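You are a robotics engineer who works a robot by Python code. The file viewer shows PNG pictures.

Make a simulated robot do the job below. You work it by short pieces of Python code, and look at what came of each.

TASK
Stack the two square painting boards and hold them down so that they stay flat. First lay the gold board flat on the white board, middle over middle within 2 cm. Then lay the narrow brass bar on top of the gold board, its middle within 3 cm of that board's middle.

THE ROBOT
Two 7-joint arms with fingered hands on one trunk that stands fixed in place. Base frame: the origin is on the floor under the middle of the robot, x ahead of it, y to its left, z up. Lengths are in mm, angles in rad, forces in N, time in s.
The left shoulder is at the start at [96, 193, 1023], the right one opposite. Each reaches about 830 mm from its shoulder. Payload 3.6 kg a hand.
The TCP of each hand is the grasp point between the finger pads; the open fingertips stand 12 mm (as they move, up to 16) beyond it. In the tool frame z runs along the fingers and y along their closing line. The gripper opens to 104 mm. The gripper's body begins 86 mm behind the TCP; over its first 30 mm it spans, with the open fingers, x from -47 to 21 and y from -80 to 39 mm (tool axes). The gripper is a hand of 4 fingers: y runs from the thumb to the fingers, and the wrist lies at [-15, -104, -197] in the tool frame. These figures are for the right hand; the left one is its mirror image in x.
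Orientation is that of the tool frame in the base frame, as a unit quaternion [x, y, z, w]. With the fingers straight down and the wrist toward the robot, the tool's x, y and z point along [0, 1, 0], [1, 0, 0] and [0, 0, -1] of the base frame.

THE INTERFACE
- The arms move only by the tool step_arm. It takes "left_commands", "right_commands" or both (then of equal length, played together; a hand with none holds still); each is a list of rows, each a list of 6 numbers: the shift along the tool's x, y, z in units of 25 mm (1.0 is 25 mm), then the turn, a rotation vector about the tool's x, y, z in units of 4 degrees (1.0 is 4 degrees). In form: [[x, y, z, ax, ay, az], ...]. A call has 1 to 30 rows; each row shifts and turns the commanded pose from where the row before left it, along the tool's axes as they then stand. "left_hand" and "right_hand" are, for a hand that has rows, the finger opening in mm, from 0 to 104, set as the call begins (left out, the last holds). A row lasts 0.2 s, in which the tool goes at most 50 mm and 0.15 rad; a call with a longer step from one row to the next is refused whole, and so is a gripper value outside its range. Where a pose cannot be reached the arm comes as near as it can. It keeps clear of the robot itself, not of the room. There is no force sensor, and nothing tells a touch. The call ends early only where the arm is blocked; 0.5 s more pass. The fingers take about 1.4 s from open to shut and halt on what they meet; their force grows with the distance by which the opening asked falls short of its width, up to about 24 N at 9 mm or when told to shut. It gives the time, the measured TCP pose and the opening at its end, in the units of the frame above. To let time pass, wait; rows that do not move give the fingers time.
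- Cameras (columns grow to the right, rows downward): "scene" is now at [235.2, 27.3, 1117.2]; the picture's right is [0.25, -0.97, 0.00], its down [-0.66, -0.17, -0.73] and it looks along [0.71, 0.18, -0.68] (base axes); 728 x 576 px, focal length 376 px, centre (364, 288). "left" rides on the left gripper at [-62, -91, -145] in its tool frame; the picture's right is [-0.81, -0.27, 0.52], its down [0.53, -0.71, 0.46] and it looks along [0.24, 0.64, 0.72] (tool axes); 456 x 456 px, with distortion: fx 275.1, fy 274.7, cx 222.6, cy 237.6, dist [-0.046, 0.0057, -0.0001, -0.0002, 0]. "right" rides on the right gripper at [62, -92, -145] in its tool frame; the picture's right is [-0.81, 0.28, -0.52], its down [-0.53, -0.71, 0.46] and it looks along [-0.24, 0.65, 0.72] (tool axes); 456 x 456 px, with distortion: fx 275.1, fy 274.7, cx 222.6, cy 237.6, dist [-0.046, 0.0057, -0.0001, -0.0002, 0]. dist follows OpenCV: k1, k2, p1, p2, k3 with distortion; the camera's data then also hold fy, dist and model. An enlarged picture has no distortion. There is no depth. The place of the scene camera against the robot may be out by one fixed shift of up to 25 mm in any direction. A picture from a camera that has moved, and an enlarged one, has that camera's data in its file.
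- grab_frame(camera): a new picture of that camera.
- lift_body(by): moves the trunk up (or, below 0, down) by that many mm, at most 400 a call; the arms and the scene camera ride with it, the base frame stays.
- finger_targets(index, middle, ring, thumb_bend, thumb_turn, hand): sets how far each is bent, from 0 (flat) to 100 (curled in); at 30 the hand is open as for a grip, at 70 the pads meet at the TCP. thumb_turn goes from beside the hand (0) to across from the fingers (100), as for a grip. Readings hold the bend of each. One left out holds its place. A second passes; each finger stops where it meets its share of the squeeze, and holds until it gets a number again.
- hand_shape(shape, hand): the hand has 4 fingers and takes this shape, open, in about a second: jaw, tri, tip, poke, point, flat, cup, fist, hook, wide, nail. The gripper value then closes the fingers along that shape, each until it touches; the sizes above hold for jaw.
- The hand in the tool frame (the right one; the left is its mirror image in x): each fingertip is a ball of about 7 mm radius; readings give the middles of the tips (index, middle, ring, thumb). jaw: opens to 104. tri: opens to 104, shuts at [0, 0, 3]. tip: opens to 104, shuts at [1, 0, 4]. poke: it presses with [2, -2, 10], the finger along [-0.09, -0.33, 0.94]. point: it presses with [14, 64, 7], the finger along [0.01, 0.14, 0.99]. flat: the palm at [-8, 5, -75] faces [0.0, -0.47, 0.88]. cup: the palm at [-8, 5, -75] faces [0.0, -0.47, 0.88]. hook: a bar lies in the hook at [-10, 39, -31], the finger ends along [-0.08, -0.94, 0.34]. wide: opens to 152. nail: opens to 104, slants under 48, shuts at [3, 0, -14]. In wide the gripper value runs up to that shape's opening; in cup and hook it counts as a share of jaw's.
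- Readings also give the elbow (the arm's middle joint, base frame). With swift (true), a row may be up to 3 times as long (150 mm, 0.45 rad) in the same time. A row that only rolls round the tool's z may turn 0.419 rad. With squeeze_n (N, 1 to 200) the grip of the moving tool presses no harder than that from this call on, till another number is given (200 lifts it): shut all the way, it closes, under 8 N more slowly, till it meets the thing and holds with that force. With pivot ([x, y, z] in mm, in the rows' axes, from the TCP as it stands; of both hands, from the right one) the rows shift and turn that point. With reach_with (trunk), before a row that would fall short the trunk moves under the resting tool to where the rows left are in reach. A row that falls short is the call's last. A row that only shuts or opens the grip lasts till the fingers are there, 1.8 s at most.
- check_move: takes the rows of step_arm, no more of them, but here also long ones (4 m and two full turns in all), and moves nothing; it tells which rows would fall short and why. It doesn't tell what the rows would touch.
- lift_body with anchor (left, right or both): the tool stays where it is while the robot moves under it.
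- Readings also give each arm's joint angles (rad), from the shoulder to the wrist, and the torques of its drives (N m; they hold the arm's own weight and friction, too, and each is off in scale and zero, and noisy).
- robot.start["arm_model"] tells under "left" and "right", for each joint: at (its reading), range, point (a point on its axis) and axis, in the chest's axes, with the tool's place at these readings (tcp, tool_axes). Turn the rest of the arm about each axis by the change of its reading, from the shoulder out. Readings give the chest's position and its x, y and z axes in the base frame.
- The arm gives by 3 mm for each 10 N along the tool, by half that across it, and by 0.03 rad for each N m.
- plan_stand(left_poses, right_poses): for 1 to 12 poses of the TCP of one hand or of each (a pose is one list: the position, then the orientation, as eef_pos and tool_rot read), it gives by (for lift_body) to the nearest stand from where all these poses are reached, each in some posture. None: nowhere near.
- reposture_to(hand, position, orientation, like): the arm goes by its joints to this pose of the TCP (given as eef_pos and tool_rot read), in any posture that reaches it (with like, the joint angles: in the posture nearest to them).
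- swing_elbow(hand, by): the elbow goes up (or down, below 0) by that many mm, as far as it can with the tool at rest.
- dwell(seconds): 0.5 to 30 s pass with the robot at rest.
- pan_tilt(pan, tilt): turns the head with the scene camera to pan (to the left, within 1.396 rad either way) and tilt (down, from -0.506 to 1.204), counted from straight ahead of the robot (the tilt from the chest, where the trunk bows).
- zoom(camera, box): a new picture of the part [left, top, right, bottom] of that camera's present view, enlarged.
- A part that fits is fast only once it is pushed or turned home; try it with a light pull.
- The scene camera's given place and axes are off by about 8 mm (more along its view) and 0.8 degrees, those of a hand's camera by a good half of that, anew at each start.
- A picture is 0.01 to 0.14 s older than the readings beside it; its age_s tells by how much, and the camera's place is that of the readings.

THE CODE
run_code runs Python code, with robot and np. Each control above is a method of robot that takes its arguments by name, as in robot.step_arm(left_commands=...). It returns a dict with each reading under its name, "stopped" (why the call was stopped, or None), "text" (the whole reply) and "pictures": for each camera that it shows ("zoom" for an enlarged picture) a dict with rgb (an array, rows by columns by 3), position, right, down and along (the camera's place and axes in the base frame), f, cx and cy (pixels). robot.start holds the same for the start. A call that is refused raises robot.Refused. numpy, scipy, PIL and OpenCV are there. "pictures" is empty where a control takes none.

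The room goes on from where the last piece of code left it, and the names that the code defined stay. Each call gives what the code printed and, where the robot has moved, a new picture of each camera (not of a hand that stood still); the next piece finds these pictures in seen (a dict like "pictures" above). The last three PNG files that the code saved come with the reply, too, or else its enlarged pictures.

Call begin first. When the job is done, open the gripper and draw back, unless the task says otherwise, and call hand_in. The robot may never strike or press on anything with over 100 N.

Request:
begin()

```text
The code runs in /workdir/runs/start0.
t: 0.0
left_eef_pos: [491.8, 311.4, 930.9]
left_tool_rot: [0.707, 0.707, 0.001, 0.0]
left_grip_width: 103.6
left_shape: jaw
left_bend: [30.0, 30.0, 30.0, 30.0, 97.0]
left_fingertips: [[-6.0, 57.6, 2.5], [9.9, 59.4, 4.5], [27.6, 60.4, 0.6], [-0.4, -59.3, 2.6]]
left_joint angles: [1.4, 0.997, -0.106, 2.15, 1.089, -1.89, 0.565]
left_joint torques: [10.66, 7.12, 5.3, 0.74, -0.33, 0.67, 0.06]
left_elbow: [236.1, 451.9, 916.4]
right_eef_pos: [507.8, -169.9, 941.9]
right_tool_rot: [0.707, 0.707, 0.0, 0.0]
right_grip_width: 103.6
right_shape: jaw
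right_bend: [30.0, 30.0, 30.0, 30.0, 97.0]
right_fingertips: [[6.3, 57.9, 2.5], [-11.3, 58.9, 4.7], [-28.1, 58.8, 0.1], [-0.2, -59.3, 1.8]]
right_joint angles: [1.894, 0.813, -0.744, 2.189, -2.07, 1.918, -2.126]
right_joint torques: [12.18, 1.29, 5.77, 0.25, -0.68, -0.47, -0.03]
right_elbow: [321.9, -407.5, 971.7]
trunk travel left (down, up): [-250.0, 286.0]
chest position: [78.5, 0.2, 1034.4]
chest axes: [[0.8012, 0.0003, -0.5984], [-0.0004, 1.0, 0.0], [0.5984, 0.0002, 0.8012]]
head pan, tilt: [0.253, 0.754]
at 0 s; pictures: scene, right, left
```

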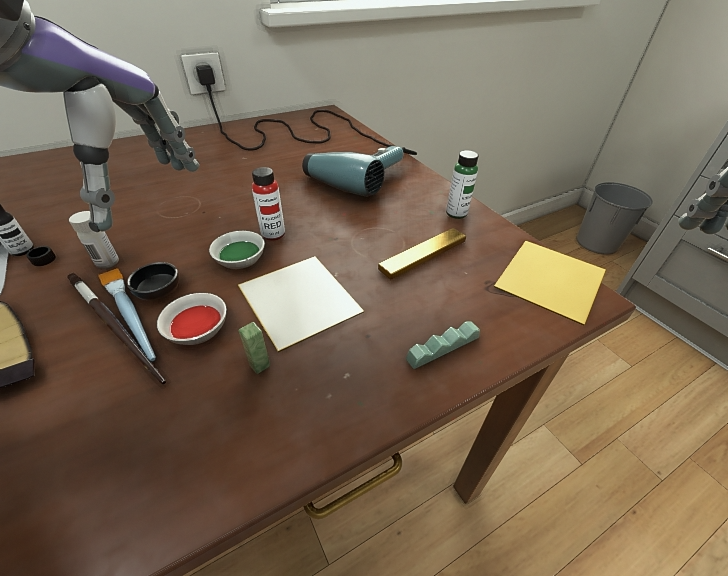

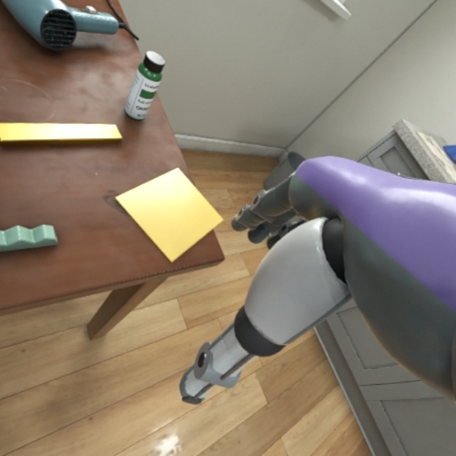

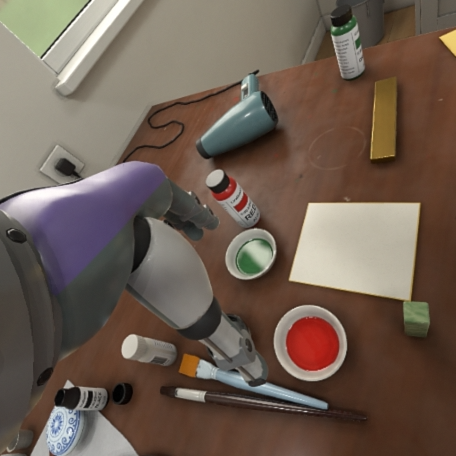

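```python
import numpy as np, json
print(robot.start.keys())
for k,v in robot.start['pictures'].items():
    print(k,{a:b for a,b in v.items() if a!='rgb'})
print(robot.start['arm_model'])
z1=robot.zoom(camera='scene',box=[470,215,650,355])
z2=robot.zoom(camera='scene',box=[220,235,390,375])
z3=robot.zoom(camera='scene',box=[360,205,490,305])
for z in (z1,z2,z3):
    print({a:b for a,b in z['pictures']['zoom'].items() if a!='rgb'}, z['pictures']['zoom']['rgb'].shape)
```

```text
dict_keys(['stopped', 'text', 't', 'left_eef_pos', 'left_tool_rot', 'left_grip_width', 'left_shape', 'left_bend', 'left_fingertips', 'left_joint angles', 'left_joint torques', 'left_elbow', 'right_eef_pos', 'right_tool_rot', 'right_grip_width', 'right_shape', 'right_bend', 'right_fingertips', 'right_joint angles', 'right_joint torques', 'right_elbow', 'trunk travel left (down, up)', 'chest position', 'chest axes', 'head pan, tilt', 'pictures', 'arm_model'])
scene {'position': array([ 235.2,   27.3, 1117.2]), 'right': array([ 0.251, -0.968,  0.   ]), 'down': array([-0.6624, -0.1718, -0.7292]), 'along': array([ 0.7058,  0.183 , -0.6843]), 'f': 376.3, 'cx': 364.0, 'cy': 288.0, 'age_s': 0.037}
right {'position': array([ 415.7, -108.4, 1086. ]), 'right': array([ 0.2749, -0.811 ,  0.5165]), 'down': array([-0.7126, -0.5325, -0.4568]), 'along': array([ 0.6454, -0.2425, -0.7243]), 'f': 275.1, 'cx': 222.6, 'cy': 237.6, 'fy': 274.7, 'dist': array([-0.046 ,  0.0057, -0.0001, -0.0002,  0.    ]), 'model': 'radial', 'age_s': 0.025}
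left {'position': array([ 400.3,  249.3, 1075.8]), 'right': array([-0.2727, -0.8105, -0.5184]), 'down': array([-0.7147,  0.5314, -0.4547]), 'along': array([ 0.644 ,  0.2465, -0.7243]), 'f': 275.1, 'cx': 222.6, 'cy': 237.6, 'fy': 274.7, 'dist': array([-0.046 ,  0.0057, -0.0001, -0.0002,  0.    ]), 'model': 'radial', 'age_s': 0.051}
{'left': {'at': [1.39888, 0.99658, -0.10734, 2.1499, 1.08891, -1.88984, 0.56496], 'range': [[-1.15192, 2.96706], [-0.40143, 2.56563], [-2.56563, 2.56563], [0.03491, 2.51327], [-2.86234, 2.86234], [-2.00713, 2.00713], [-3.00197, 3.00197]], 'point': [[20.0, 124.6, 0.0], [20.0, 192.6, 0.0], [70.1, 271.2, -8.7], [194.5, 452.9, -0.9], [204.7, 425.6, 91.3], [189.7, 326.1, 259.3], [242.5, 326.1, 243.9]], 'axis': [[0.0, -1.0, 0.0], [0.171, 0.0, 0.9853], [-0.5352, -0.8396, 0.0929], [0.8042, -0.5401, -0.2483], [0.0765, 0.5082, -0.8579], [-0.1496, -0.8448, -0.5138], [-0.96, -0.0002, 0.2799]], 'slides': [False, False, False, False, False, False, False], 'tcp': [391.4, 311.1, 163.8], 'tool_axes': [[-0.0003, 1.0, -0.0003], [0.8013, 0.0004, 0.5983], [0.5983, -0.0001, -0.8013]]}, 'right': {'at': [1.89455, 0.81297, -0.74281, 2.18777, -2.07083, 1.91777, -2.12564], 'range': [[-1.15192, 2.96706], [-0.40143, 2.56563], [-2.56563, 2.56563], [0.03491, 2.51327], [-2.86234, 2.86234], [-2.00713, 2.00713], [-3.00197, 3.00197]], 'point': [[20.0, -124.6, 0.0], [20.0, -192.6, 0.0], [81.0, -260.6, 20.5], [230.1, -405.7, 93.1], [232.1, -341.4, 165.3], [195.3, -184.9, 277.0], [248.1, -184.9, 261.7]], 'axis': [[0.0, -1.0, 0.0], [0.3181, 0.0, -0.9481], [0.6516, -0.7264, 0.2186], [-0.7224, -0.5062, 0.4711], [-0.1882, 0.7994, 0.5705], [-0.2377, 0.5266, -0.8162], [0.9601, 0.0, -0.2795]], 'slides': [False, False, False, False, False, False, False], 'tcp': [397.0, -169.9, 181.6], 'tool_axes':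 [[-0.0001, 1.0, -0.0003], [0.8011, 0.0003, 0.5986], [0.5986, -0.0002, -0.8011]]}}
{'position': array([ 235.2,   27.3, 1117.2]), 'right': array([ 0.251, -0.968,  0.   ]), 'down': array([-0.6624, -0.1718, -0.7292]), 'along': array([ 0.7058,  0.183 , -0.6843]), 'f': 1522.0, 'cx': -428.7, 'cy': 300.1, 'age_s': 0.037} (576, 728, 3)
{'position': array([ 235.2,   27.3, 1117.2]), 'right': array([ 0.251, -0.968,  0.   ]), 'down': array([-0.6624, -0.1718, -0.7292]), 'along': array([ 0.7058,  0.183 , -0.6843]), 'f': 1548.3, 'cx': 606.7, 'cy': 218.1, 'age_s': 0.037} (576, 728, 3)
{'position': array([ 235.2,   27.3, 1117.2]), 'right': array([ 0.251, -0.968,  0.   ]), 'down': array([-0.6624, -0.1718, -0.7292]), 'along': array([ 0.7058,  0.183 , -0.6843]), 'f': 2107.4, 'cx': 22.4, 'cy': 472.8, 'age_s': 0.037} (576, 728, 3)
at 0 s; pictures: 002_zoom.png, 003_zoom.png, 004_zoom.png
```

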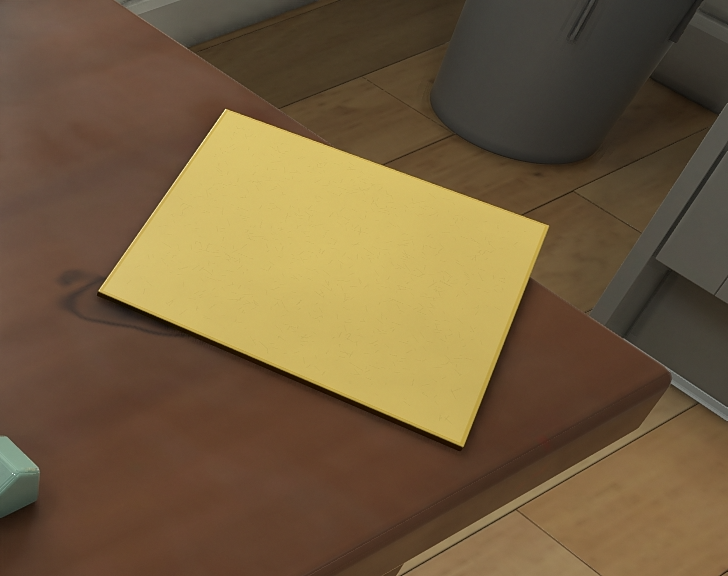

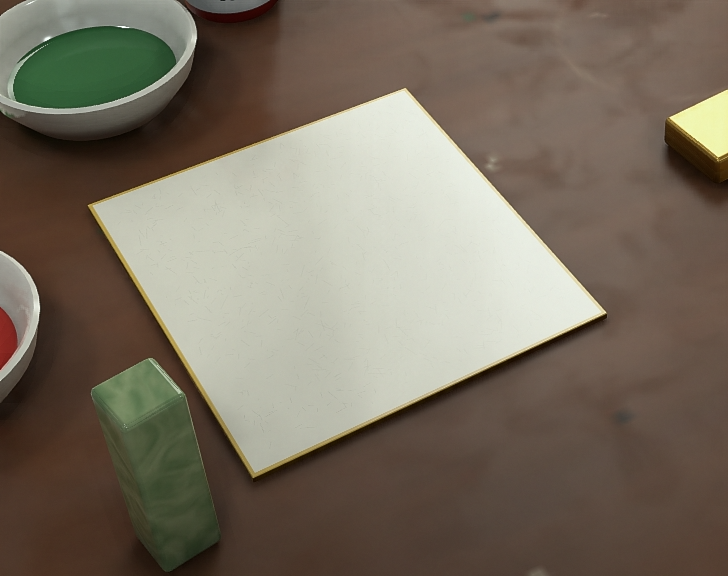

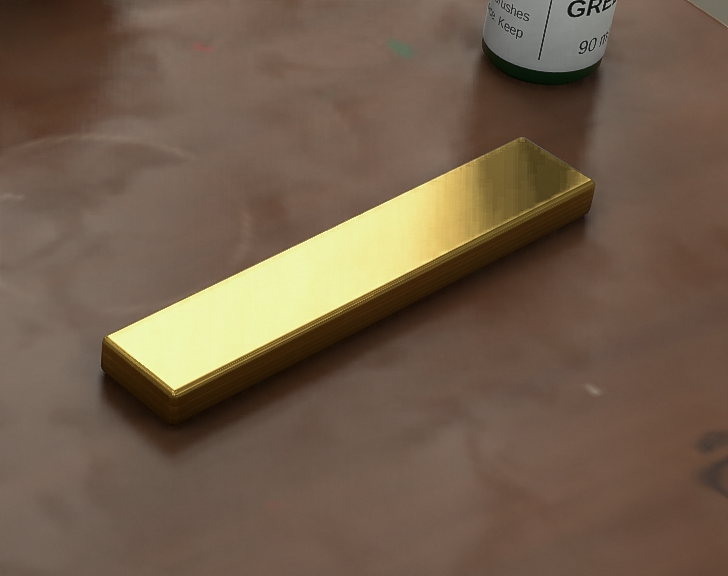

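```python
import cv2
from scipy.spatial.transform import Rotation as Rot
from PIL import Image
np.set_printoptions(precision=2,suppress=True,linewidth=160)
def ray(p,u,v):
    if 'dist' in p and p.get('dist') is not None:
        K=np.array([[p['f'],0,p['cx']],[0,p.get('fy',p['f']),p['cy']],[0,0,1]])
        x,y=cv2.undistortPoints(np.array([[[u,v]]],float),K,np.array(p['dist'],float))[0,0]
    else:
        x=(u-p['cx'])/p['f']; y=(v-p['cy'])/p.get('fy',p['f'])
    d=x*np.array(p['right'])+y*np.array(p['down'])+np.array(p['along'])
    return np.array(p['position'],float), d/np.linalg.norm(d)
def onz(p,u,v,z):
    o,d=ray(p,u,v); return o+d*(z-o[2])/d[2]
def tri(*obs):
    A=np.zeros((3,3)); b=np.zeros(3); rs=[]
    for p,u,v in obs:
        o,d=ray(p,u,v); M=np.eye(3)-np.outer(d,d); A+=M; b+=M@o; rs.append((o,M))
    X=np.linalg.solve(A,b)
    return X,[round(float(np.linalg.norm(M@(X-o))),1) for o,M in rs]
def proj(p,X):
    d=np.array(X,float)-p['position']
    x,y,z=d@p['right'],d@p['down'],d@p['along']
    x/=z;y/=z
    if 'dist' in p and p.get('dist') is not None:
        k1,k2,p1,p2,k3=p['dist']; r2=x*x+y*y; s=1+k1*r2+k2*r2*r2
        x,y=x*s+2*p1*x*y+p2*(r2+2*x*x), y*s+p1*(r2+2*y*y)+2*p2*x*y
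    return np.array([p['cx']+p['f']*x,p['cy']+p.get('fy',p['f'])*y])
def Z(cam,box): return robot.zoom(camera=cam,box=[int(b) for b in box])['pictures']['zoom']
sg,sw,sb=[z['pictures']['zoom'] for z in (z1,z2,z3)]
rg=Z('right',[100,145,245,290])
lw=Z('left',[275,175,445,345])
rb=Z('right',[0,60,150,210])
print(rg['rgb'].shape)
```

```text
(456, 456, 3)
at 0 s; pictures: 005_zoom.png, 006_zoom.png, 007_zoom.png
```

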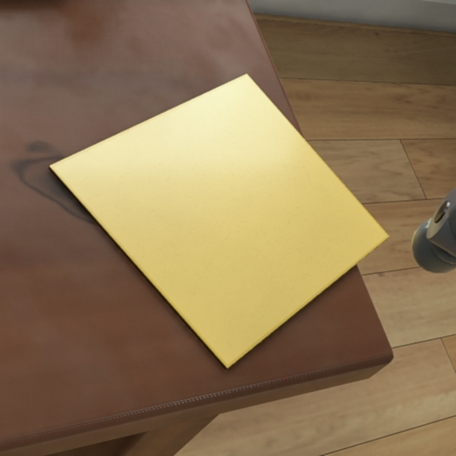

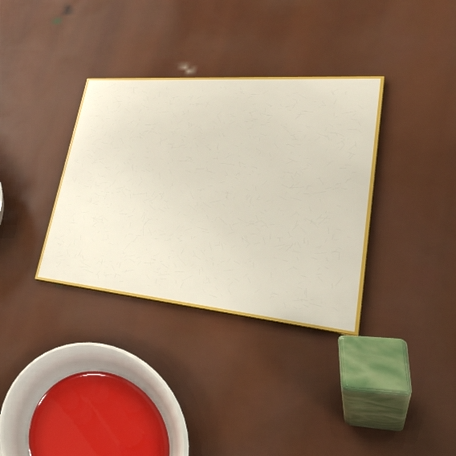

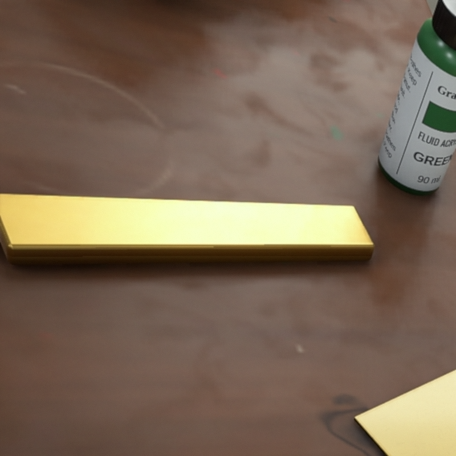

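```python
S0=robot.start['pictures']
G_s=[(225,109),(549,225),(464,446),(98,292)]
G_r=[(247,73),(389,236),(228,367),(50,165)]
G=[]
for a,b in zip(G_s,G_r):
    X,e=tri((sg,*a),(rg,*b)); G.append(X); print('G',X,e)
G=np.array(G); print([np.linalg.norm(G[i]-G[(i+1)%4]) for i in range(4)], G.mean(0))
W_s=[(406,88),(606,314),(253,476),(88,205)]
W_l=[(87,78),(384,76),(358,335),(35,278)]
W=[]
for a,b in zip(W_s,W_l):
    X,e=tri((sw,*a),(lw,*b)); W.append(X); print('W',X,e)
W=np.array(W); print([np.linalg.norm(W[i]-W[(i+1)%4]) for i in range(4)], W.mean(0))
for a,b in [((523,138),(354,205)),((595,181),(374,245)),((175,394),(8,246))]:
    print('B',tri((sb,*a),(rb,*b)))
print('bar L/R',tri((S0['left'],396,78),(rb,374,245)),tri((S0['left'],396,155),(rb,8,246)), tri((S0['left'],375,81),(rb,354,205)))
print('corner',tri((sg,670,374),(rg,393,356)))
print('gold corner',tri((S0['left'],440,38),(rg,50,165)))
```

```text
G [778.57 -98.3  761.64] [3.6, 3.6]
G [ 742.15 -211.26  755.41] [4.1, 4.1]
G [ 618.81 -164.47  753.38] [3.0, 3.0]
G [657.84 -51.03 758.71] [2.6, 2.6]
[np.float64(118.84928253369516), np.float64(131.92605206755906), np.float64(120.09029407295124), np.float64(129.68908439229054)] [ 699.34 -131.27  757.29]
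W [658.99 217.67 750.83] [3.5, 3.5]
W [571.17 115.79 746.05] [1.8, 1.8]
W [477.08 196.68 754.23] [0.5, 0.5]
W [561.26 294.16 762.32] [2.1, 2.1]
[np.float64(134.58843565435257), np.float64(124.34330025350698), np.float64(129.04878974186667), np.float64(124.64066883081802)] [567.13 206.08 753.36]
B (array([765.03,  16.62, 774.23]), [2.8, 2.8])
B (array([748.84,  -4.74, 773.82]), [2.6, 2.6])
B (array([628.56,  90.38, 773.05]), [0.9, 0.9])
bar L/R (array([769.31,   2.97, 754.21]), [2.7, 2.7]) (array([636.81,  98.61, 761.07]), [0.7, 0.7]) (array([786.59,  25.36, 756.86]), [1.2, 1.2])
corner (array([ 681.66, -242.11,  744.2 ]), [3.8, 3.8])
gold corner (array([690.02, -38.29, 783.44]), [40.1, 40.1])
at 0 s; pictures: none, as the robot has not moved
```

```python
def Rtool(yaw,pitch,roll=0):
    # tool z heading yaw (deg), pitched down by pitch; thumb on top (tool y down)
    a,p=np.radians(yaw),np.radians(pitch)
    h=np.array([np.cos(a),np.sin(a),0]); up=np.array([0,0,1.])
    z=h*np.cos(p)-up*np.sin(p); y=-h*np.sin(p)-up*np.cos(p); x=np.cross(y,z)
    return Rot.from_matrix(np.c_[x,y,z])*Rot.from_rotvec([0,0,np.radians(roll)])
def Rdown(yaw):
    # fingers down, tool y heading yaw
    a=np.radians(yaw); y=np.array([np.cos(a),np.sin(a),0]); z=np.array([0,0,-1.]); return Rot.from_matrix(np.c_[np.cross(y,z),y,z])
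def pose(p,R): return [float(v) for v in list(p)+list(R.as_quat())]
for name,p,yaws in [('corner',[735,-198,752],[75,90,105,120,140]),('front',[600,-200,752],[10,30,50,70]),('place',[530,165,770],[30,50,70,95,140])]:
    for yaw in yaws:
        for pitch in (0,20,40):
            r=robot.plan_stand(right_poses=[pose(p,Rtool(yaw,pitch))])
            print(name,yaw,pitch,r['text'][:200].replace('\n',' | '))
```

```text
corner 75 0 by: -200.0
corner 75 20 by: -200.0
corner 75 40 by: -200.0
corner 90 0 by: None
corner 90 20 by: None
corner 90 40 by: None
corner 105 0 by: None
corner 105 20 by: None
corner 105 40 by: None
corner 120 0 by: None
corner 120 20 by: None
corner 120 40 by: None
corner 140 0 by: None
corner 140 20 by: None
corner 140 40 by: None
front 10 0 by: 0.0
front 10 20 by: 0.0
front 10 40 by: 0.0
front 30 0 by: 0.0
front 30 20 by: 0.0
front 30 40 by: 0.0
front 50 0 by: 0.0
front 50 20 by: 0.0
front 50 40 by: 0.0
front 70 0 by: -100.0
front 70 20 by: 0.0
front 70 40 by: 0.0
place 30 0 by: 0.0
place 30 20 by: 0.0
place 30 40 by: 0.0
place 50 0 by: 0.0
place 50 20 by: 0.0
place 50 40 by: 0.0
place 70 0 by: 0.0
place 70 20 by: 0.0
place 70 40 by: 0.0
place 95 0 by: -100.0
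place 95 20 by: 0.0
place 95 40 by: -100.0
place 140 0 by: -200.0
place 140 20 by: -200.0
place 140 40 by: -100.0
at 0 s; pictures: scene
```

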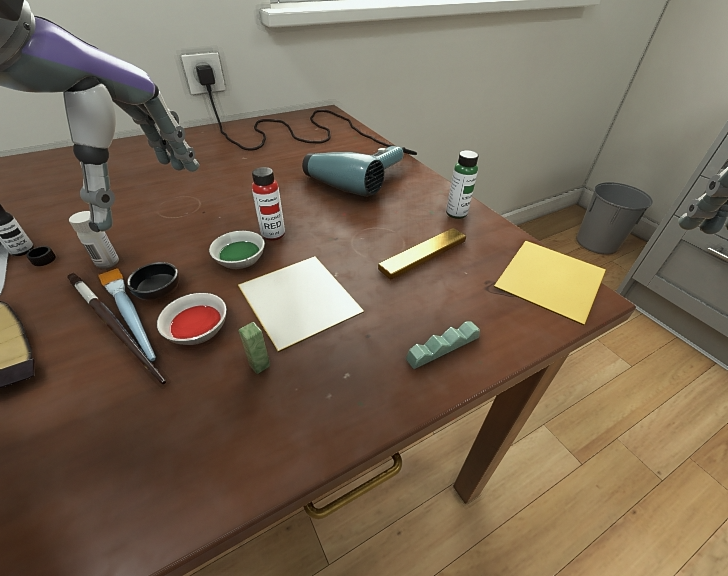

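```python
ST={'last':robot.start}
def upd(r):
    if 'right_eef_pos' in r or 'left_eef_pos' in r:
        d=dict(ST['last']); d.update(r); ST['last']=d
    return r
def cur(h):
    r=ST['last']; return np.array(r[h+'_eef_pos'],float),Rot.from_quat(r[h+'_tool_rot'])
def mkrows(p0,R0,wps,mm=25,rad=0.10):
    rows=[]
    for p1,R1 in wps:
        p1=np.array(p1,float); rv=(R0.inv()*R1).as_rotvec()
        n=int(max(1,np.ceil(np.linalg.norm(p1-p0)/mm),np.ceil(np.linalg.norm(rv)/rad)))
        for i in range(n):
            Ri=R0*Rot.from_rotvec(rv*i/n)
            rows.append([float(v) for v in list(Ri.inv().apply((p1-p0)/n)/25)+list(np.degrees(rv/n)/4)])
        p0,R0=p1,R1
    return rows
def show(h):
    r=ST['last']; p,R=cur(h); M=R.as_matrix()
    print(h,'t',r['t'],'p',p,'y',M[:,1],'z',M[:,2],'grip',r[h+'_grip_width'],'stopped',r.get('stopped'))
    print('   q',r[h+'_joint angles'],'elbow',r[h+'_elbow'],'tq',r[h+'_joint torques'])
def chk(h,wps,mm=25,rad=0.10):
    rows=mkrows(*cur(h),wps,mm,rad)
    r=robot.check_move(**{h+'_commands':rows[:30]}); print(len(rows),r['text'])
def go(h,wps,mm=25,rad=0.10,grip=None,base=None,quiet=False,**kw):
    rows=mkrows(*(base or cur(h)),wps,mm,rad)
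    for i in range(0,len(rows),30):
        a={h+'_commands':rows[i:i+30]}; a.update(kw)
        if grip is not None: a[h+'_hand']=grip
        r=upd(robot.step_arm(**a))
        if r['stopped']: print('STOPPED',r['stopped']); break
    if not quiet: show(h)
    return r
chk('right',[([560,-130,930],Rdown(0))])
r=go('right',[([560,-130,930],Rdown(0))])
print(r['text'])
V1={k:v for k,v in r['pictures'].items()}
print(V1.keys())
```

```text
3 every row is in reach
right fingertips at the last pose, as now bent (base frame): [[617.0, -124.0, 927.0], [618.0, -141.0, 926.0], [618.0, -158.0, 930.0], [500.0, -130.0, 928.0]]
right t 1.1 p [ 558.9 -130.1  931.1] y [ 1. -0. -0.] z [-0. -0. -1.] grip 103.8 stopped None
   q [2.007, 0.696, -0.951, 1.984, -2.147, 1.798, -2.124] elbow [347.2, -375.6, 986.3] tq [13.21, 0.82, 6.84, 0.9, -0.74, -0.62, 0.08]
t: 1.1
left_eef_pos: [491.8, 311.4, 930.9]
left_tool_rot: [0.707, 0.707, 0.001, 0.0]
left_grip_width: 103.6
left_shape: jaw
left_bend: [30.0, 30.0, 30.0, 30.0, 97.0]
left_fingertips: [[-6.0, 57.6, 2.5], [9.9, 59.4, 4.5], [27.6, 60.4, 0.6], [-0.4, -59.3, 2.6]]
left_joint angles: [1.396, 0.997, -0.106, 2.15, 1.089, -1.888, 0.565]
left_joint torques: [11.09, 7.03, 5.5, 0.68, -0.27, 0.75, 0.03]
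left_elbow: [234.8, 454.4, 917.2]
right_eef_pos: [558.9, -130.1, 931.1]
right_tool_rot: [0.707, 0.707, -0.002, 0.0]
right_grip_width: 103.8
right_shape: jaw
right_bend: [30.0, 30.0, 30.0, 30.0, 97.0]
right_fingertips: [[6.3, 57.9, 2.5], [-11.3, 58.9, 4.7], [-28.1, 58.8, 0.1], [-0.2, -59.3, 1.8]]
right_joint angles: [2.007, 0.696, -0.951, 1.984, -2.147, 1.798, -2.124]
right_joint torques: [13.21, 0.82, 6.84, 0.9, -0.74, -0.62, 0.08]
right_elbow: [347.2, -375.6, 986.3]
right joints allow a turn about the tool's z of: [2.618, -0.698]
trunk travel left (down, up): [-250.0, 286.0]
chest position: [78.3, 0.1, 1034.7]
chest axes: [[0.8014, 0.0, -0.5981], [0.0, 1.0, 0.0], [0.5981, -0.0001, 0.8014]]
head pan, tilt: [0.253, 0.754]
dict_keys([])
at 1 s; pictures: scene, right
```

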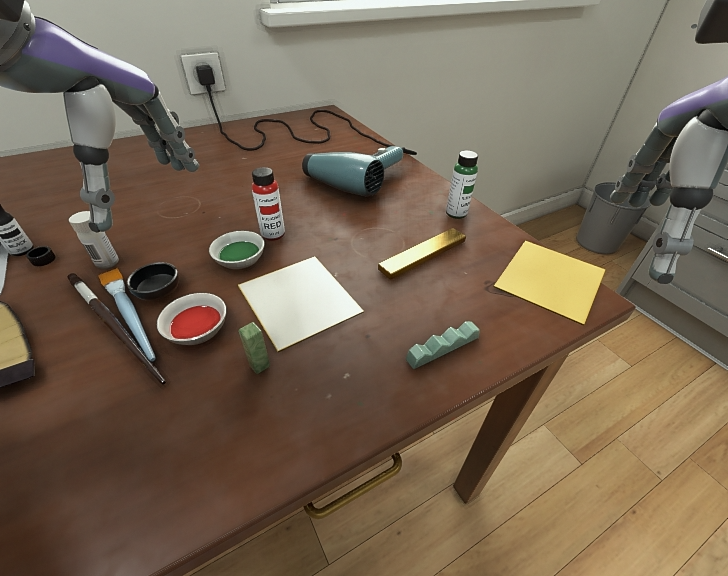

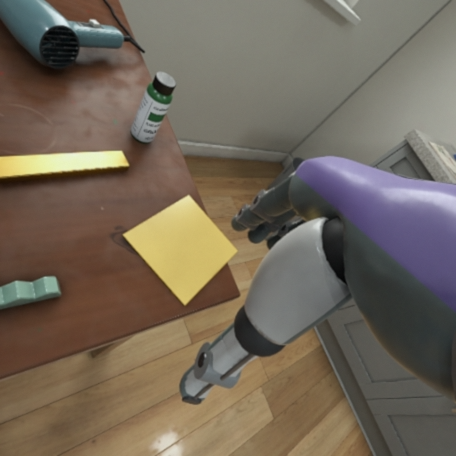

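```python
views=[]
def zoom_on(cam,pts,margin=14):
    f=robot.grab_frame(camera=cam)['pictures'][cam]
    H,Wd=f['rgb'].shape[:2]
    uv=np.array([proj(f,X) for X in pts])
    if (uv.min(0)<3).any() or uv[:,0].max()>Wd-3 or uv[:,1].max()>H-3: return None
    lo=np.maximum(uv.min(0)-margin,0); hi=np.minimum(uv.max(0)+margin,[Wd,H])
    return Z(cam,[lo[0],lo[1],hi[0],hi[1]])
def cap(cam,h='right'):
    out={}
    for nm,pts in (('G',G),('W',W)):
        z=zoom_on(cam,pts)
        if z is not None:
            views.append(dict(cam=cam,obj=nm,pic=z,tcp=cur(h))); out[nm]=z
    return out
def sheet(ims,name,cols=4,size=360):
    ims=[cv2.resize(np.asarray(i),(size,int(size*i.shape[0]/i.shape[1]))) for i in ims]
    hh=max(i.shape[0] for i in ims); rows=(len(ims)+cols-1)//cols
    S=np.zeros((rows*hh,cols*size,3),np.uint8)
    for k,i in enumerate(ims): S[(k//cols)*hh:(k//cols)*hh+i.shape[0],(k%cols)*size:(k%cols+1)*size]=i
    Image.fromarray(S).save(name)
cap('right')
for p,yaw in [([600,-190,880],0),([560,-200,900],-30),([520,-60,920],-30),([470,20,920],0),([480,-40,920],30),([580,-220,900],25)]:
    go('right',[(p,Rdown(yaw))]); print(cap('right').keys())
sheet([v['pic']['rgb'] for v in views],'views.png')
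```

```text
right t 2.5 p [ 600.4 -190.5  880.1] y [1. 0. 0.] z [ 0.  0. -1.] grip 103.8 stopped None
   q [1.887, 0.824, -0.962, 1.869, -2.197, 1.569, -2.297] elbow [317.8, -404.9, 965.4] tq [13.81, 1.79, 7.44, 1.7, -0.68, -0.53, 0.03]
dict_keys(['G'])
right t 4.2 p [ 560.  -200.8  899.3] y [ 0.86 -0.5   0.01] z [ 0.01  0.   -1.  ] grip 103.8 stopped None
   q [2.065, 0.813, -1.145, 2.004, -2.22, 1.906, -1.67] elbow [324.5, -402.1, 1001.0] tq [13.37, -0.24, 7.15, 0.27, -0.91, -0.15, 0.02]
dict_keys([])
right t 5.8 p [520.3 -57.7 919.9] y [ 0.87 -0.5   0.  ] z [ 0.  0. -1.] grip 103.8 stopped None
   q [2.435, 0.456, -1.511, 1.967, -1.925, 1.909, -1.215] elbow [380.6, -302.4, 1087.2] tq [13.48, -0.04, 7.13, -0.72, -0.81, -0.01, -0.02]
dict_keys(['G'])
right t 7.4 p [469.6  19.5 919. ] y [ 1.    0.01 -0.  ] z [-0.  0. -1.] grip 103.8 stopped None
   q [2.522, 0.393, -1.552, 2.117, -1.892, 1.63, -1.433] elbow [384.7, -284.5, 1116.8] tq [12.12, 0.59, 6.68, -1.2, -0.79, -0.14, -0.03]
dict_keys(['G'])
right t 9.0 p [479.5 -39.7 920.3] y [ 0.87  0.5  -0.01] z [-0.   -0.01 -1.  ] grip 103.8 stopped None
   q [2.484, 0.75, -1.513, 2.185, -1.801, 1.281, -2.152] elbow [337.4, -387.1, 1087.1] tq [11.73, -0.62, 6.97, -1.01, -0.75, -0.6, -0.03]
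dict_keys(['G', 'W'])
right t 11.1 p [ 579.4 -220.4  899.7] y [0.91 0.42 0.  ] z [-0.    0.01 -1.  ] grip 103.8 stopped None
   q [2.344, 1.086, -1.499, 1.836, -1.669, 1.121, -2.782] elbow [267.3, -455.3, 1042.4] tq [12.85, -2.1, 7.97, 0.12, -0.37, -0.73, 0.08]
dict_keys(['G'])
at 11 s; pictures: scene, right, views.png
```

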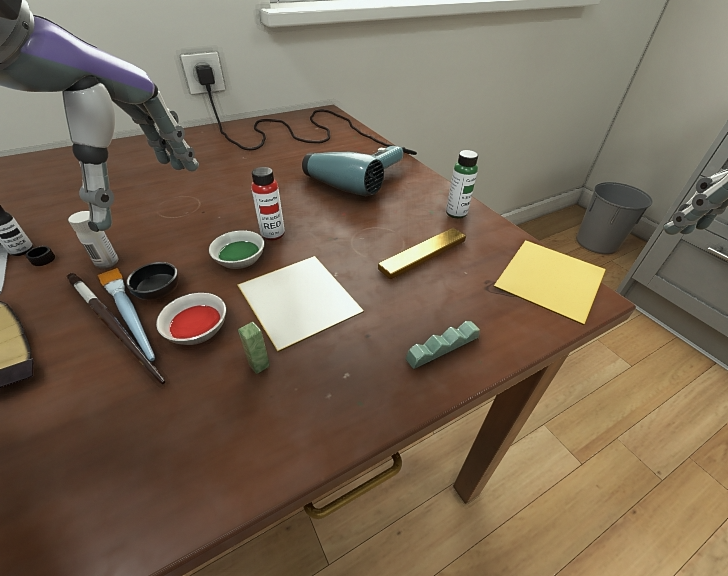

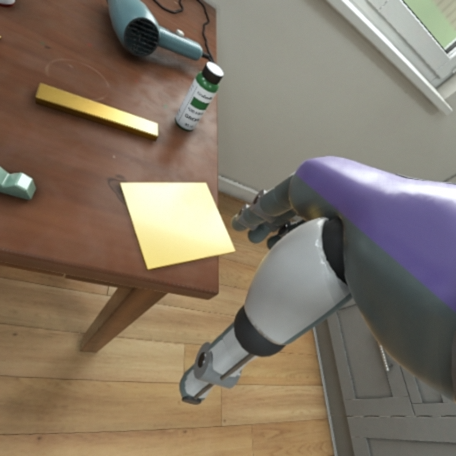

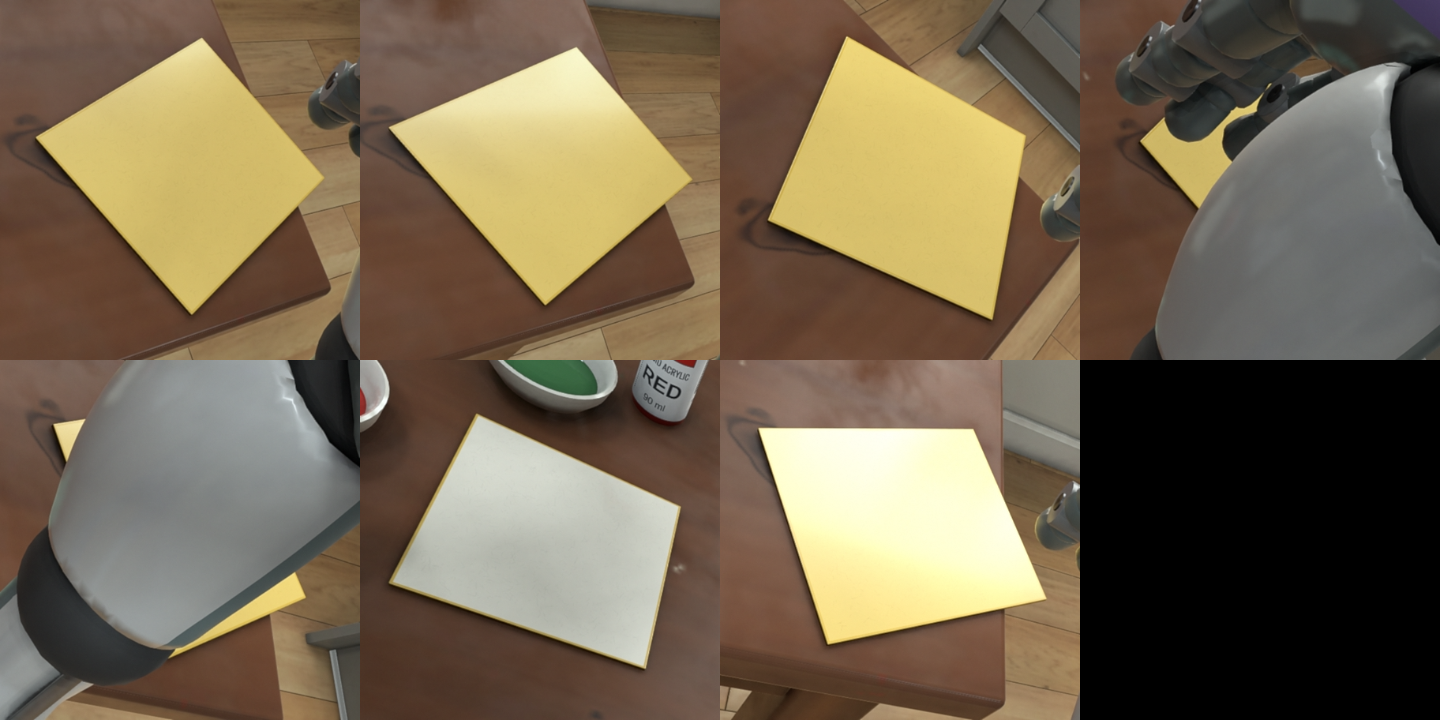

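```python
from scipy.ndimage import map_coordinates, gaussian_filter
from scipy.optimize import least_squares
def quad(pic,approx,srch=14):
    im=pic['rgb'].astype(float); g=gaussian_filter(im[...,0]*0.4+im[...,1]*0.6,0.7)
    c=np.array(approx,float)
    for s in (srch,4):
        L=[]; cen=c.mean(0)
        for i in range(4):
            a,b=c[i],c[(i+1)%4]; t=(b-a)/np.linalg.norm(b-a); n=np.array([t[1],-t[0]])
            if n@(a-cen)<0:n=-n
            P=[]
            for u in np.linspace(.1,.9,40):
                q=a+(b-a)*u; ss=np.arange(-s,s+.01,.25); pts=q+ss[:,None]*n
                v=map_coordinates(g,[pts[:,1],pts[:,0]],order=1,mode='nearest'); d=-(v[4:]-v[:-4]); k=d.argmax(); P.append(pts[k+2])
            vx,vy,x0,y0=cv2.fitLine(np.array(P,np.float32),cv2.DIST_HUBER,0,.01,.01).ravel(); L.append((np.array([x0,y0]),np.array([vx,vy])))
        nc=[]
        for i in range(4):
            (p1,d1),(p2,d2)=L[i-1],L[i]; s_=np.linalg.solve(np.c_[d1,-d2],p2-p1); nc.append(p1+s_[0]*d1)
        c=np.array(nc)
    return c+0.5
k=456/360
man={0:[(202,38),(324,178),(192,314),(36,138)],1:[(217,47),(332,180),(186,304),(29,129)],2:[(127,37),(305,135),(272,320),(48,219)],5:[(320,147),(286,308),(29,222),(117,54)],6:[(254,69),(326,239),(108,284),(38,68)]}
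OB=[]
for i,c in man.items():
    v=views[i]; OB.append(('right',v['obj'],v['pic'],quad(v['pic'],np.array(c)*k,6)))
OB+= [('right','G',rg,quad(rg,G_r,5)),('scene','G',sg,quad(sg,G_s,5)),('scene','W',sw,quad(sw,W_s,5)),('left','W',lw,quad(lw,W_l,5))]
def corr(p,x):
    M=np.c_[p['right'],p['down'],p['along']]; q=dict(p); M2=M@Rot.from_rotvec(np.radians(x[3:6])).as_matrix()
    q['position']=np.array(p['position'])+M@x[:3]; q['right'],q['down'],q['along']=M2.T; return q
def rect(cx,cy,th,a,b,z):
    u=np.array([np.cos(th),np.sin(th),0]); v=np.array([-np.sin(th),np.cos(th),0]); c=np.array([cx,cy,z])
    return np.array([c+u*a/2+v*b/2,c+u*a/2-v*b/2,c-u*a/2-v*b/2,c-u*a/2+v*b/2])
CI={'right':0,'left':1,'scene':2}
def res(x):
    z=x[18]; g=rect(*x[19:24],z); w=rect(*x[24:29],z); r=[]
    for cam,o,p,c in OB:
        q=corr(p,x[6*CI[cam]:6*CI[cam]+6])
        for X,uv in zip(g if o=='G' else w,c):
            r+=list((proj(q,X)-uv)/p['f']*np.linalg.norm(X-q['position'])/0.5)
    sig=np.array([3,3,3,.4,.4,.4]*2+[12,12,12,.7,.7,.7])
    return np.r_[r,x[:18]/sig]
x0=np.r_[np.zeros(18),755,699,-131,np.radians(-20),131,120,567,206,np.radians(-41),124,132]
x0[26]=np.radians(49); 
s=least_squares(res,x0); x=s.x
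print(x[:18].reshape(3,6)); print('z',x[18],'G',x[19:21],np.degrees(x[21]),x[22:24],'W',x[24:26],np.degrees(x[26]),x[27:29])
print(np.abs(s.fun[:-18]).reshape(-1,8).max(1)*0.5); print('sd',np.sqrt(np.diag(np.linalg.inv(s.jac.T@s.jac)))[18:])
```

```text
[[-3.93  2.22  4.29  0.05  0.07 -0.42]
 [-2.01  2.85 -9.64 -0.14  0.3  -0.02]
 [-2.66  7.28  4.07  0.1  -0.2  -1.46]]
z 750.34751962193 G [ 703.36 -128.25] -20.165117931144703 [135.58 120.9 ] W [559.81 206.71] -1841.0028648163752 [121.34 136.33]
[0.64 0.46 0.46 0.45 0.59 0.38 0.24 0.18 0.27]
sd [2.45 0.37 0.46 0.   0.46 0.38 0.6  0.71 0.   0.45 0.6 ]
at 11 s; pictures: none, as the robot has not moved
```

```python
CAL={c:x[6*i:6*i+6].copy() for c,i in CI.items()}
ZB=x[18]; G=rect(*x[19:24],ZB); W=rect(*x[24:29],ZB); print(G,W,sep='\n')
def C(p,cam): return corr(p,CAL[cam])
sc=C(S0['scene'],'scene'); sgc=C(sg,'scene')
ZT=ZB-2.5
print('table corner',onz(sgc,670,374,ZT))
print('right edge',onz(sgc,112,0,ZT),onz(sgc,330,147,ZT),onz(sgc,600,322,ZT),onz(sc,334,105,ZT))
print('front edge',onz(sgc,310,572,ZT),onz(sc,400,441,ZT),onz(sc,160,570,ZT))
for n,uv in dict(seal=(260,369),rest1=(412,365),rest2=(478,333),gbottle=(457,212),rbottle=(273,232),gbowl=(239,257),rbowl=(196,328),dryer=(355,185)).items(): print(n,onz(sc,*uv,ZT))
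v6=C(views[6]['pic'],'right')
print('v6',[onz(v6,a*k,b*k,ZT) for a,b in [(282,5),(282,200),(283,340),(150,329),(5,310)]])
bt=[tri((C(sb,'scene'),*a),(C(rb,'right'),*b)) for a,b in [((523,138),(354,205)),((595,181),(374,245)),((175,394),(8,246))]]; print(bt)
r=go('right',[([620,-120,880],Rdown(-40))],grip=45)
r=upd(robot.dwell(seconds=0.5)); print(r['right_fingertips'],r['right_bend'],r['right_grip_width'])
```

```text
[[ 787.83  -94.88  750.35]
 [ 746.16 -208.37  750.35]
 [ 618.89 -161.63  750.35]
 [ 660.56  -48.14  750.35]]
[[650.32 218.34 750.35]
 [560.87 115.46 750.35]
 [469.3  195.07 750.35]
 [558.74 297.95 750.35]]
table corner [ 676.89 -235.21  747.85]
right edge [863.22 -49.58 747.85] [ 777.01 -134.81  747.85] [ 697.9  -217.62  747.85] [1332.68  423.08  747.85]
front edge [ 555.55 -112.1   747.85] [404.54  34.87 747.85] [252.68 193.12 747.85]
seal [442.3  204.96 747.85]
rest1 [496.44  39.73 747.85]
rest2 [567.47 -31.2  747.85]
gbottle [847.57  21.52 747.85]
rbottle [693.59 309.67 747.85]
gbowl [617.88 329.89 747.85]
rbowl [475.2  309.59 747.85]
dryer [888.96 226.17 747.85]
v6 [array([855.45, -59.37, 747.85]), array([ 739.08, -174.04,  747.85]), array([ 678.88, -234.2 ,  747.85]), array([ 623.31, -189.19,  747.85]), array([ 575.99, -146.94,  747.85])]
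[(array([776.9 ,  22.89, 758.89]), [0.5, 0.5]), (array([759.41,   0.58, 759.51]), [0.1, 0.1]), (array([632.62,  95.62, 759.76]), [0.2, 0.2])]
right t 14.0 p [ 620.  -121.5  880.1] y [ 0.77 -0.64  0.  ] z [-0.   -0.01 -1.  ] grip 44.8 stopped None
   q [2.367, 0.482, -1.627, 1.614, -2.065, 1.742, -1.377] elbow [383.4, -310.6, 1067.9] tq [17.04, -0.35, 6.87, -0.47, -0.85, 0.12, 0.01]
[[5.5, 29.6, 3.4], [-11.8, 29.9, 4.0], [-26.4, 30.1, 0.0], [0.1, -29.7, 3.2]] [53.0, 53.0, 53.0, 53.0, 100.0] 44.8
at 14 s; pictures: scene, right
```

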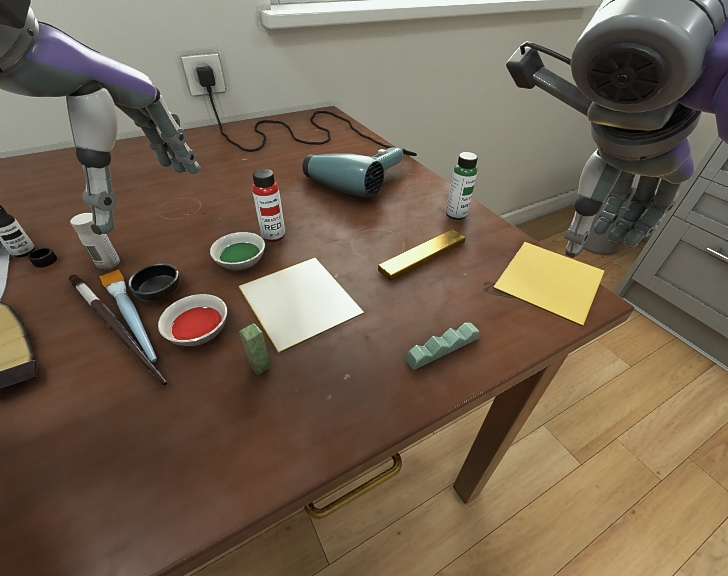

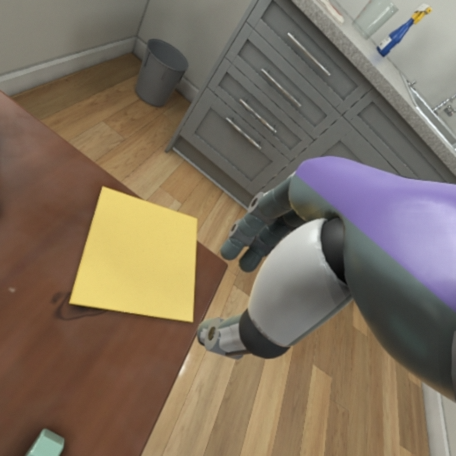

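```python
TC=np.array([676,-237,0.]); e1=np.array([1,1,0])/2**.5; e2=np.array([-1,1,0])/2**.5; ez=np.array([0,0,1.])
def T(a,b,z): return TC+a*e1+b*e2+z*ez
def hd(deg): return np.array([np.cos(np.radians(deg)),np.sin(np.radians(deg)),0])
gc=G.mean(0); off=(16,6)
P0=gc+off[0]*hd(-20.2)+off[1]*hd(69.8); P0[2]=761
Pm=P0+25*e2
Pf=T(28,95,761)+off[0]*hd(45)+off[1]*hd(135)
print(P0,Pf)
chk('right',[(P0,Rdown(-38)),(Pm,Rdown(-38)),(Pf,Rdown(27.2))],mm=60,rad=0.15)
r=go('right',[(P0+50*ez,Rdown(-38)),(P0+12*ez,Rdown(-38))],mm=20)
print(r['right_fingertips'])
```

```text
[ 720.45 -128.15  761.  ] [ 635.69 -134.47  761.  ]
12 every row is in reach
right fingertips at the last pose, as now bent (base frame): [[660.0, -114.0, 756.0], [668.0, -129.0, 756.0], [675.0, -143.0, 760.0], [609.0, -147.0, 757.0]]
right t 16.7 p [ 721.  -126.3  772.2] y [ 0.79 -0.62 -0.  ] z [ 0.    0.01 -1.  ] grip 44.8 stopped None
   q [2.166, 0.284, -1.698, 1.049, -2.187, 1.368, -1.592] elbow [400.1, -252.9, 1008.5] tq [18.59, 0.08, 6.33, -0.29, -0.82, -0.28, -0.01]
[[5.5, 29.6, 3.4], [-11.8, 29.9, 4.0], [-26.4, 30.1, 0.0], [0.1, -29.7, 3.2]]
at 17 s; pictures: scene, right
```

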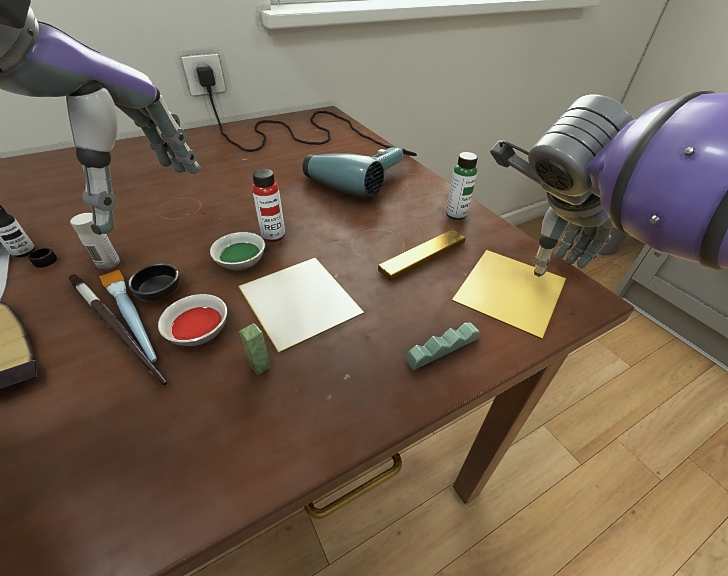

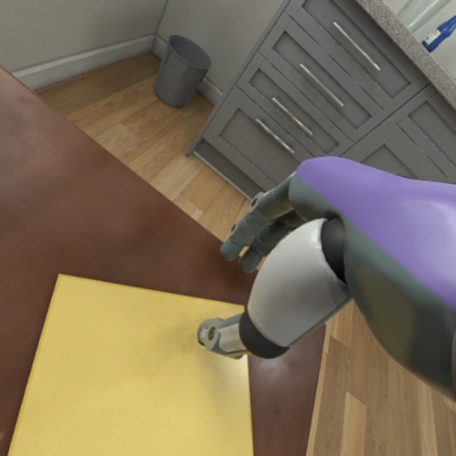

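```python
pic_before=dict(seen)
za=Z('scene',[440,190,640,350])
p,R=cur('right')
r=go('right',[(p+45*ez,R),([620,-110,880],Rdown(-20))],mm=20)
zb=Z('scene',[440,220,600,350])
print([onz(C(pic_before['scene'],'scene'),*uv,ZB) for uv in [(487,250),(566,277),(543,336),(453,300)]])
```

```text
right t 19.4 p [ 618.8 -111.4  881.8] y [ 0.94 -0.34 -0.  ] z [-0. -0. -1.] grip 44.8 stopped None
   q [2.368, 0.576, -1.614, 1.716, -2.073, 1.545, -1.655] elbow [370.1, -337.8, 1068.6] tq [14.91, -0.53, 7.31, -0.14, -0.92, -0.24, 0.03]
[array([747.23, -35.64, 750.35]), array([ 713.95, -150.53,  750.35]), array([ 585.44, -110.27,  750.35]), array([617.65,   4.86, 750.35])]
at 19 s; pictures: scene, right, 088_zoom.png, 090_zoom.png
```

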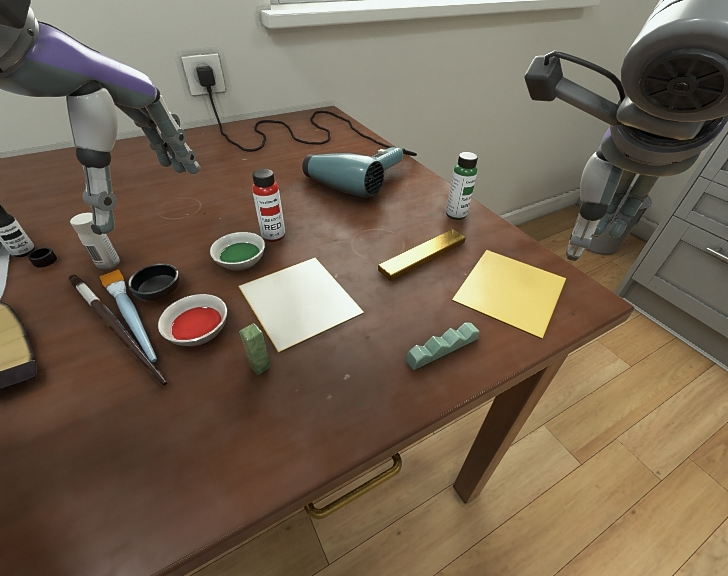

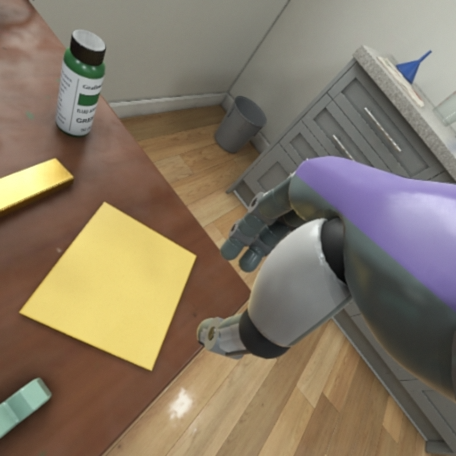

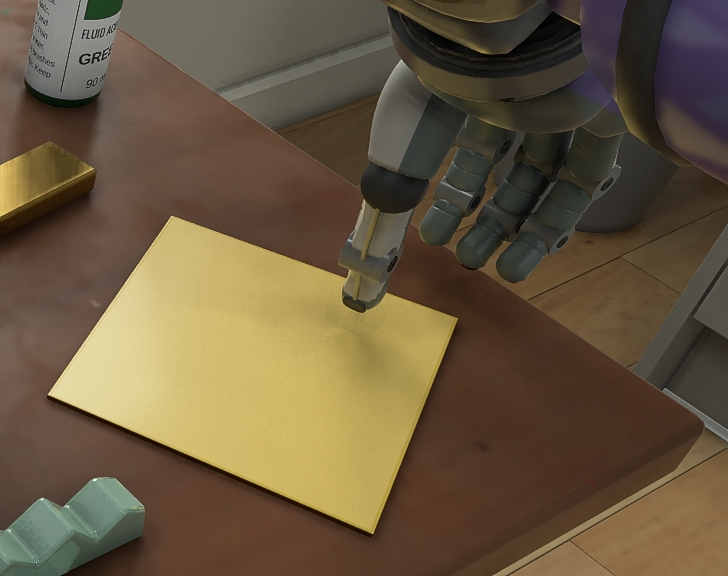

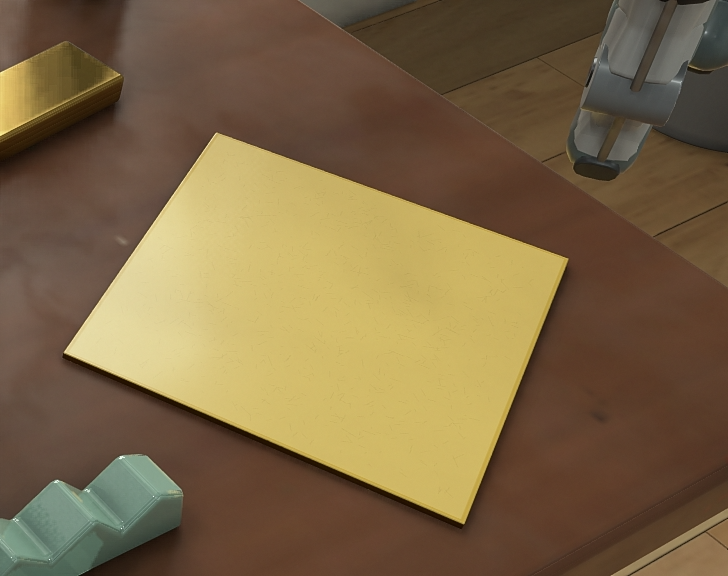

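```python
def fitrect(P,a=136.,b=121.):
    # P ordered as rect(): returns centre, heading of long axis
    c=P.mean(0); u=(P[0]+P[1]-P[2]-P[3])/2; v=(P[0]+P[3]-P[1]-P[2])/2
    th=np.degrees(np.arctan2(u[1]-v[0],u[0]+v[1]))
    return c,th,np.linalg.norm(u),np.linalg.norm(v)
def meas(cam,approx3d,z=None,srch=12,pic=None):
    z=ZB if z is None else z
    p=pic or zoom_on(cam,approx3d); pc=C(p,cam)
    c=quad(p,[proj(pc,X) for X in approx3d],srch)
    P=np.array([onz(pc,*uv,z) for uv in c]); print(cam,fitrect(P)); return P
G=np.array([onz(C(zb,'scene'),*uv,ZB) for uv in [(216,133),(568,258),(465,523),(63,353)]])
G=meas('scene',G); Gr=meas('right',G)
gc,gth,_,_=fitrect((G+Gr)/2)
off=(16,0); Y0=-35
P0=gc+off[0]*hd(gth)+off[1]*hd(gth+90); P0[2]=761
r=go('right',[(P0+50*ez,Rdown(Y0)),(P0+10*ez,Rdown(Y0))],mm=20)
print(P0)
```

```text
scene (array([664.17, -72.25, 750.35]), np.float64(-17.668652121020934), np.float64(135.79611431400846), np.float64(121.20367593316334))
right (array([664.99, -72.09, 750.35]), np.float64(-17.597947753126228), np.float64(136.14343157272046), np.float64(121.08757300206321))
right t 21.3 p [681.6 -74.5 771.3] y [ 0.82 -0.57 -0.  ] z [-0.  0. -1.] grip 44.8 stopped None
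   q [2.171, 0.269, -1.705, 1.241, -2.206, 1.459, -1.471] elbow [404.9, -245.4, 1008.4] tq [17.47, -0.83, 6.11, 0.0, -0.83, -0.15, -0.07]
[679.83 -77.02 761.  ]
at 21 s; pictures: scene, right, 093_zoom.png, 095_zoom.png
```

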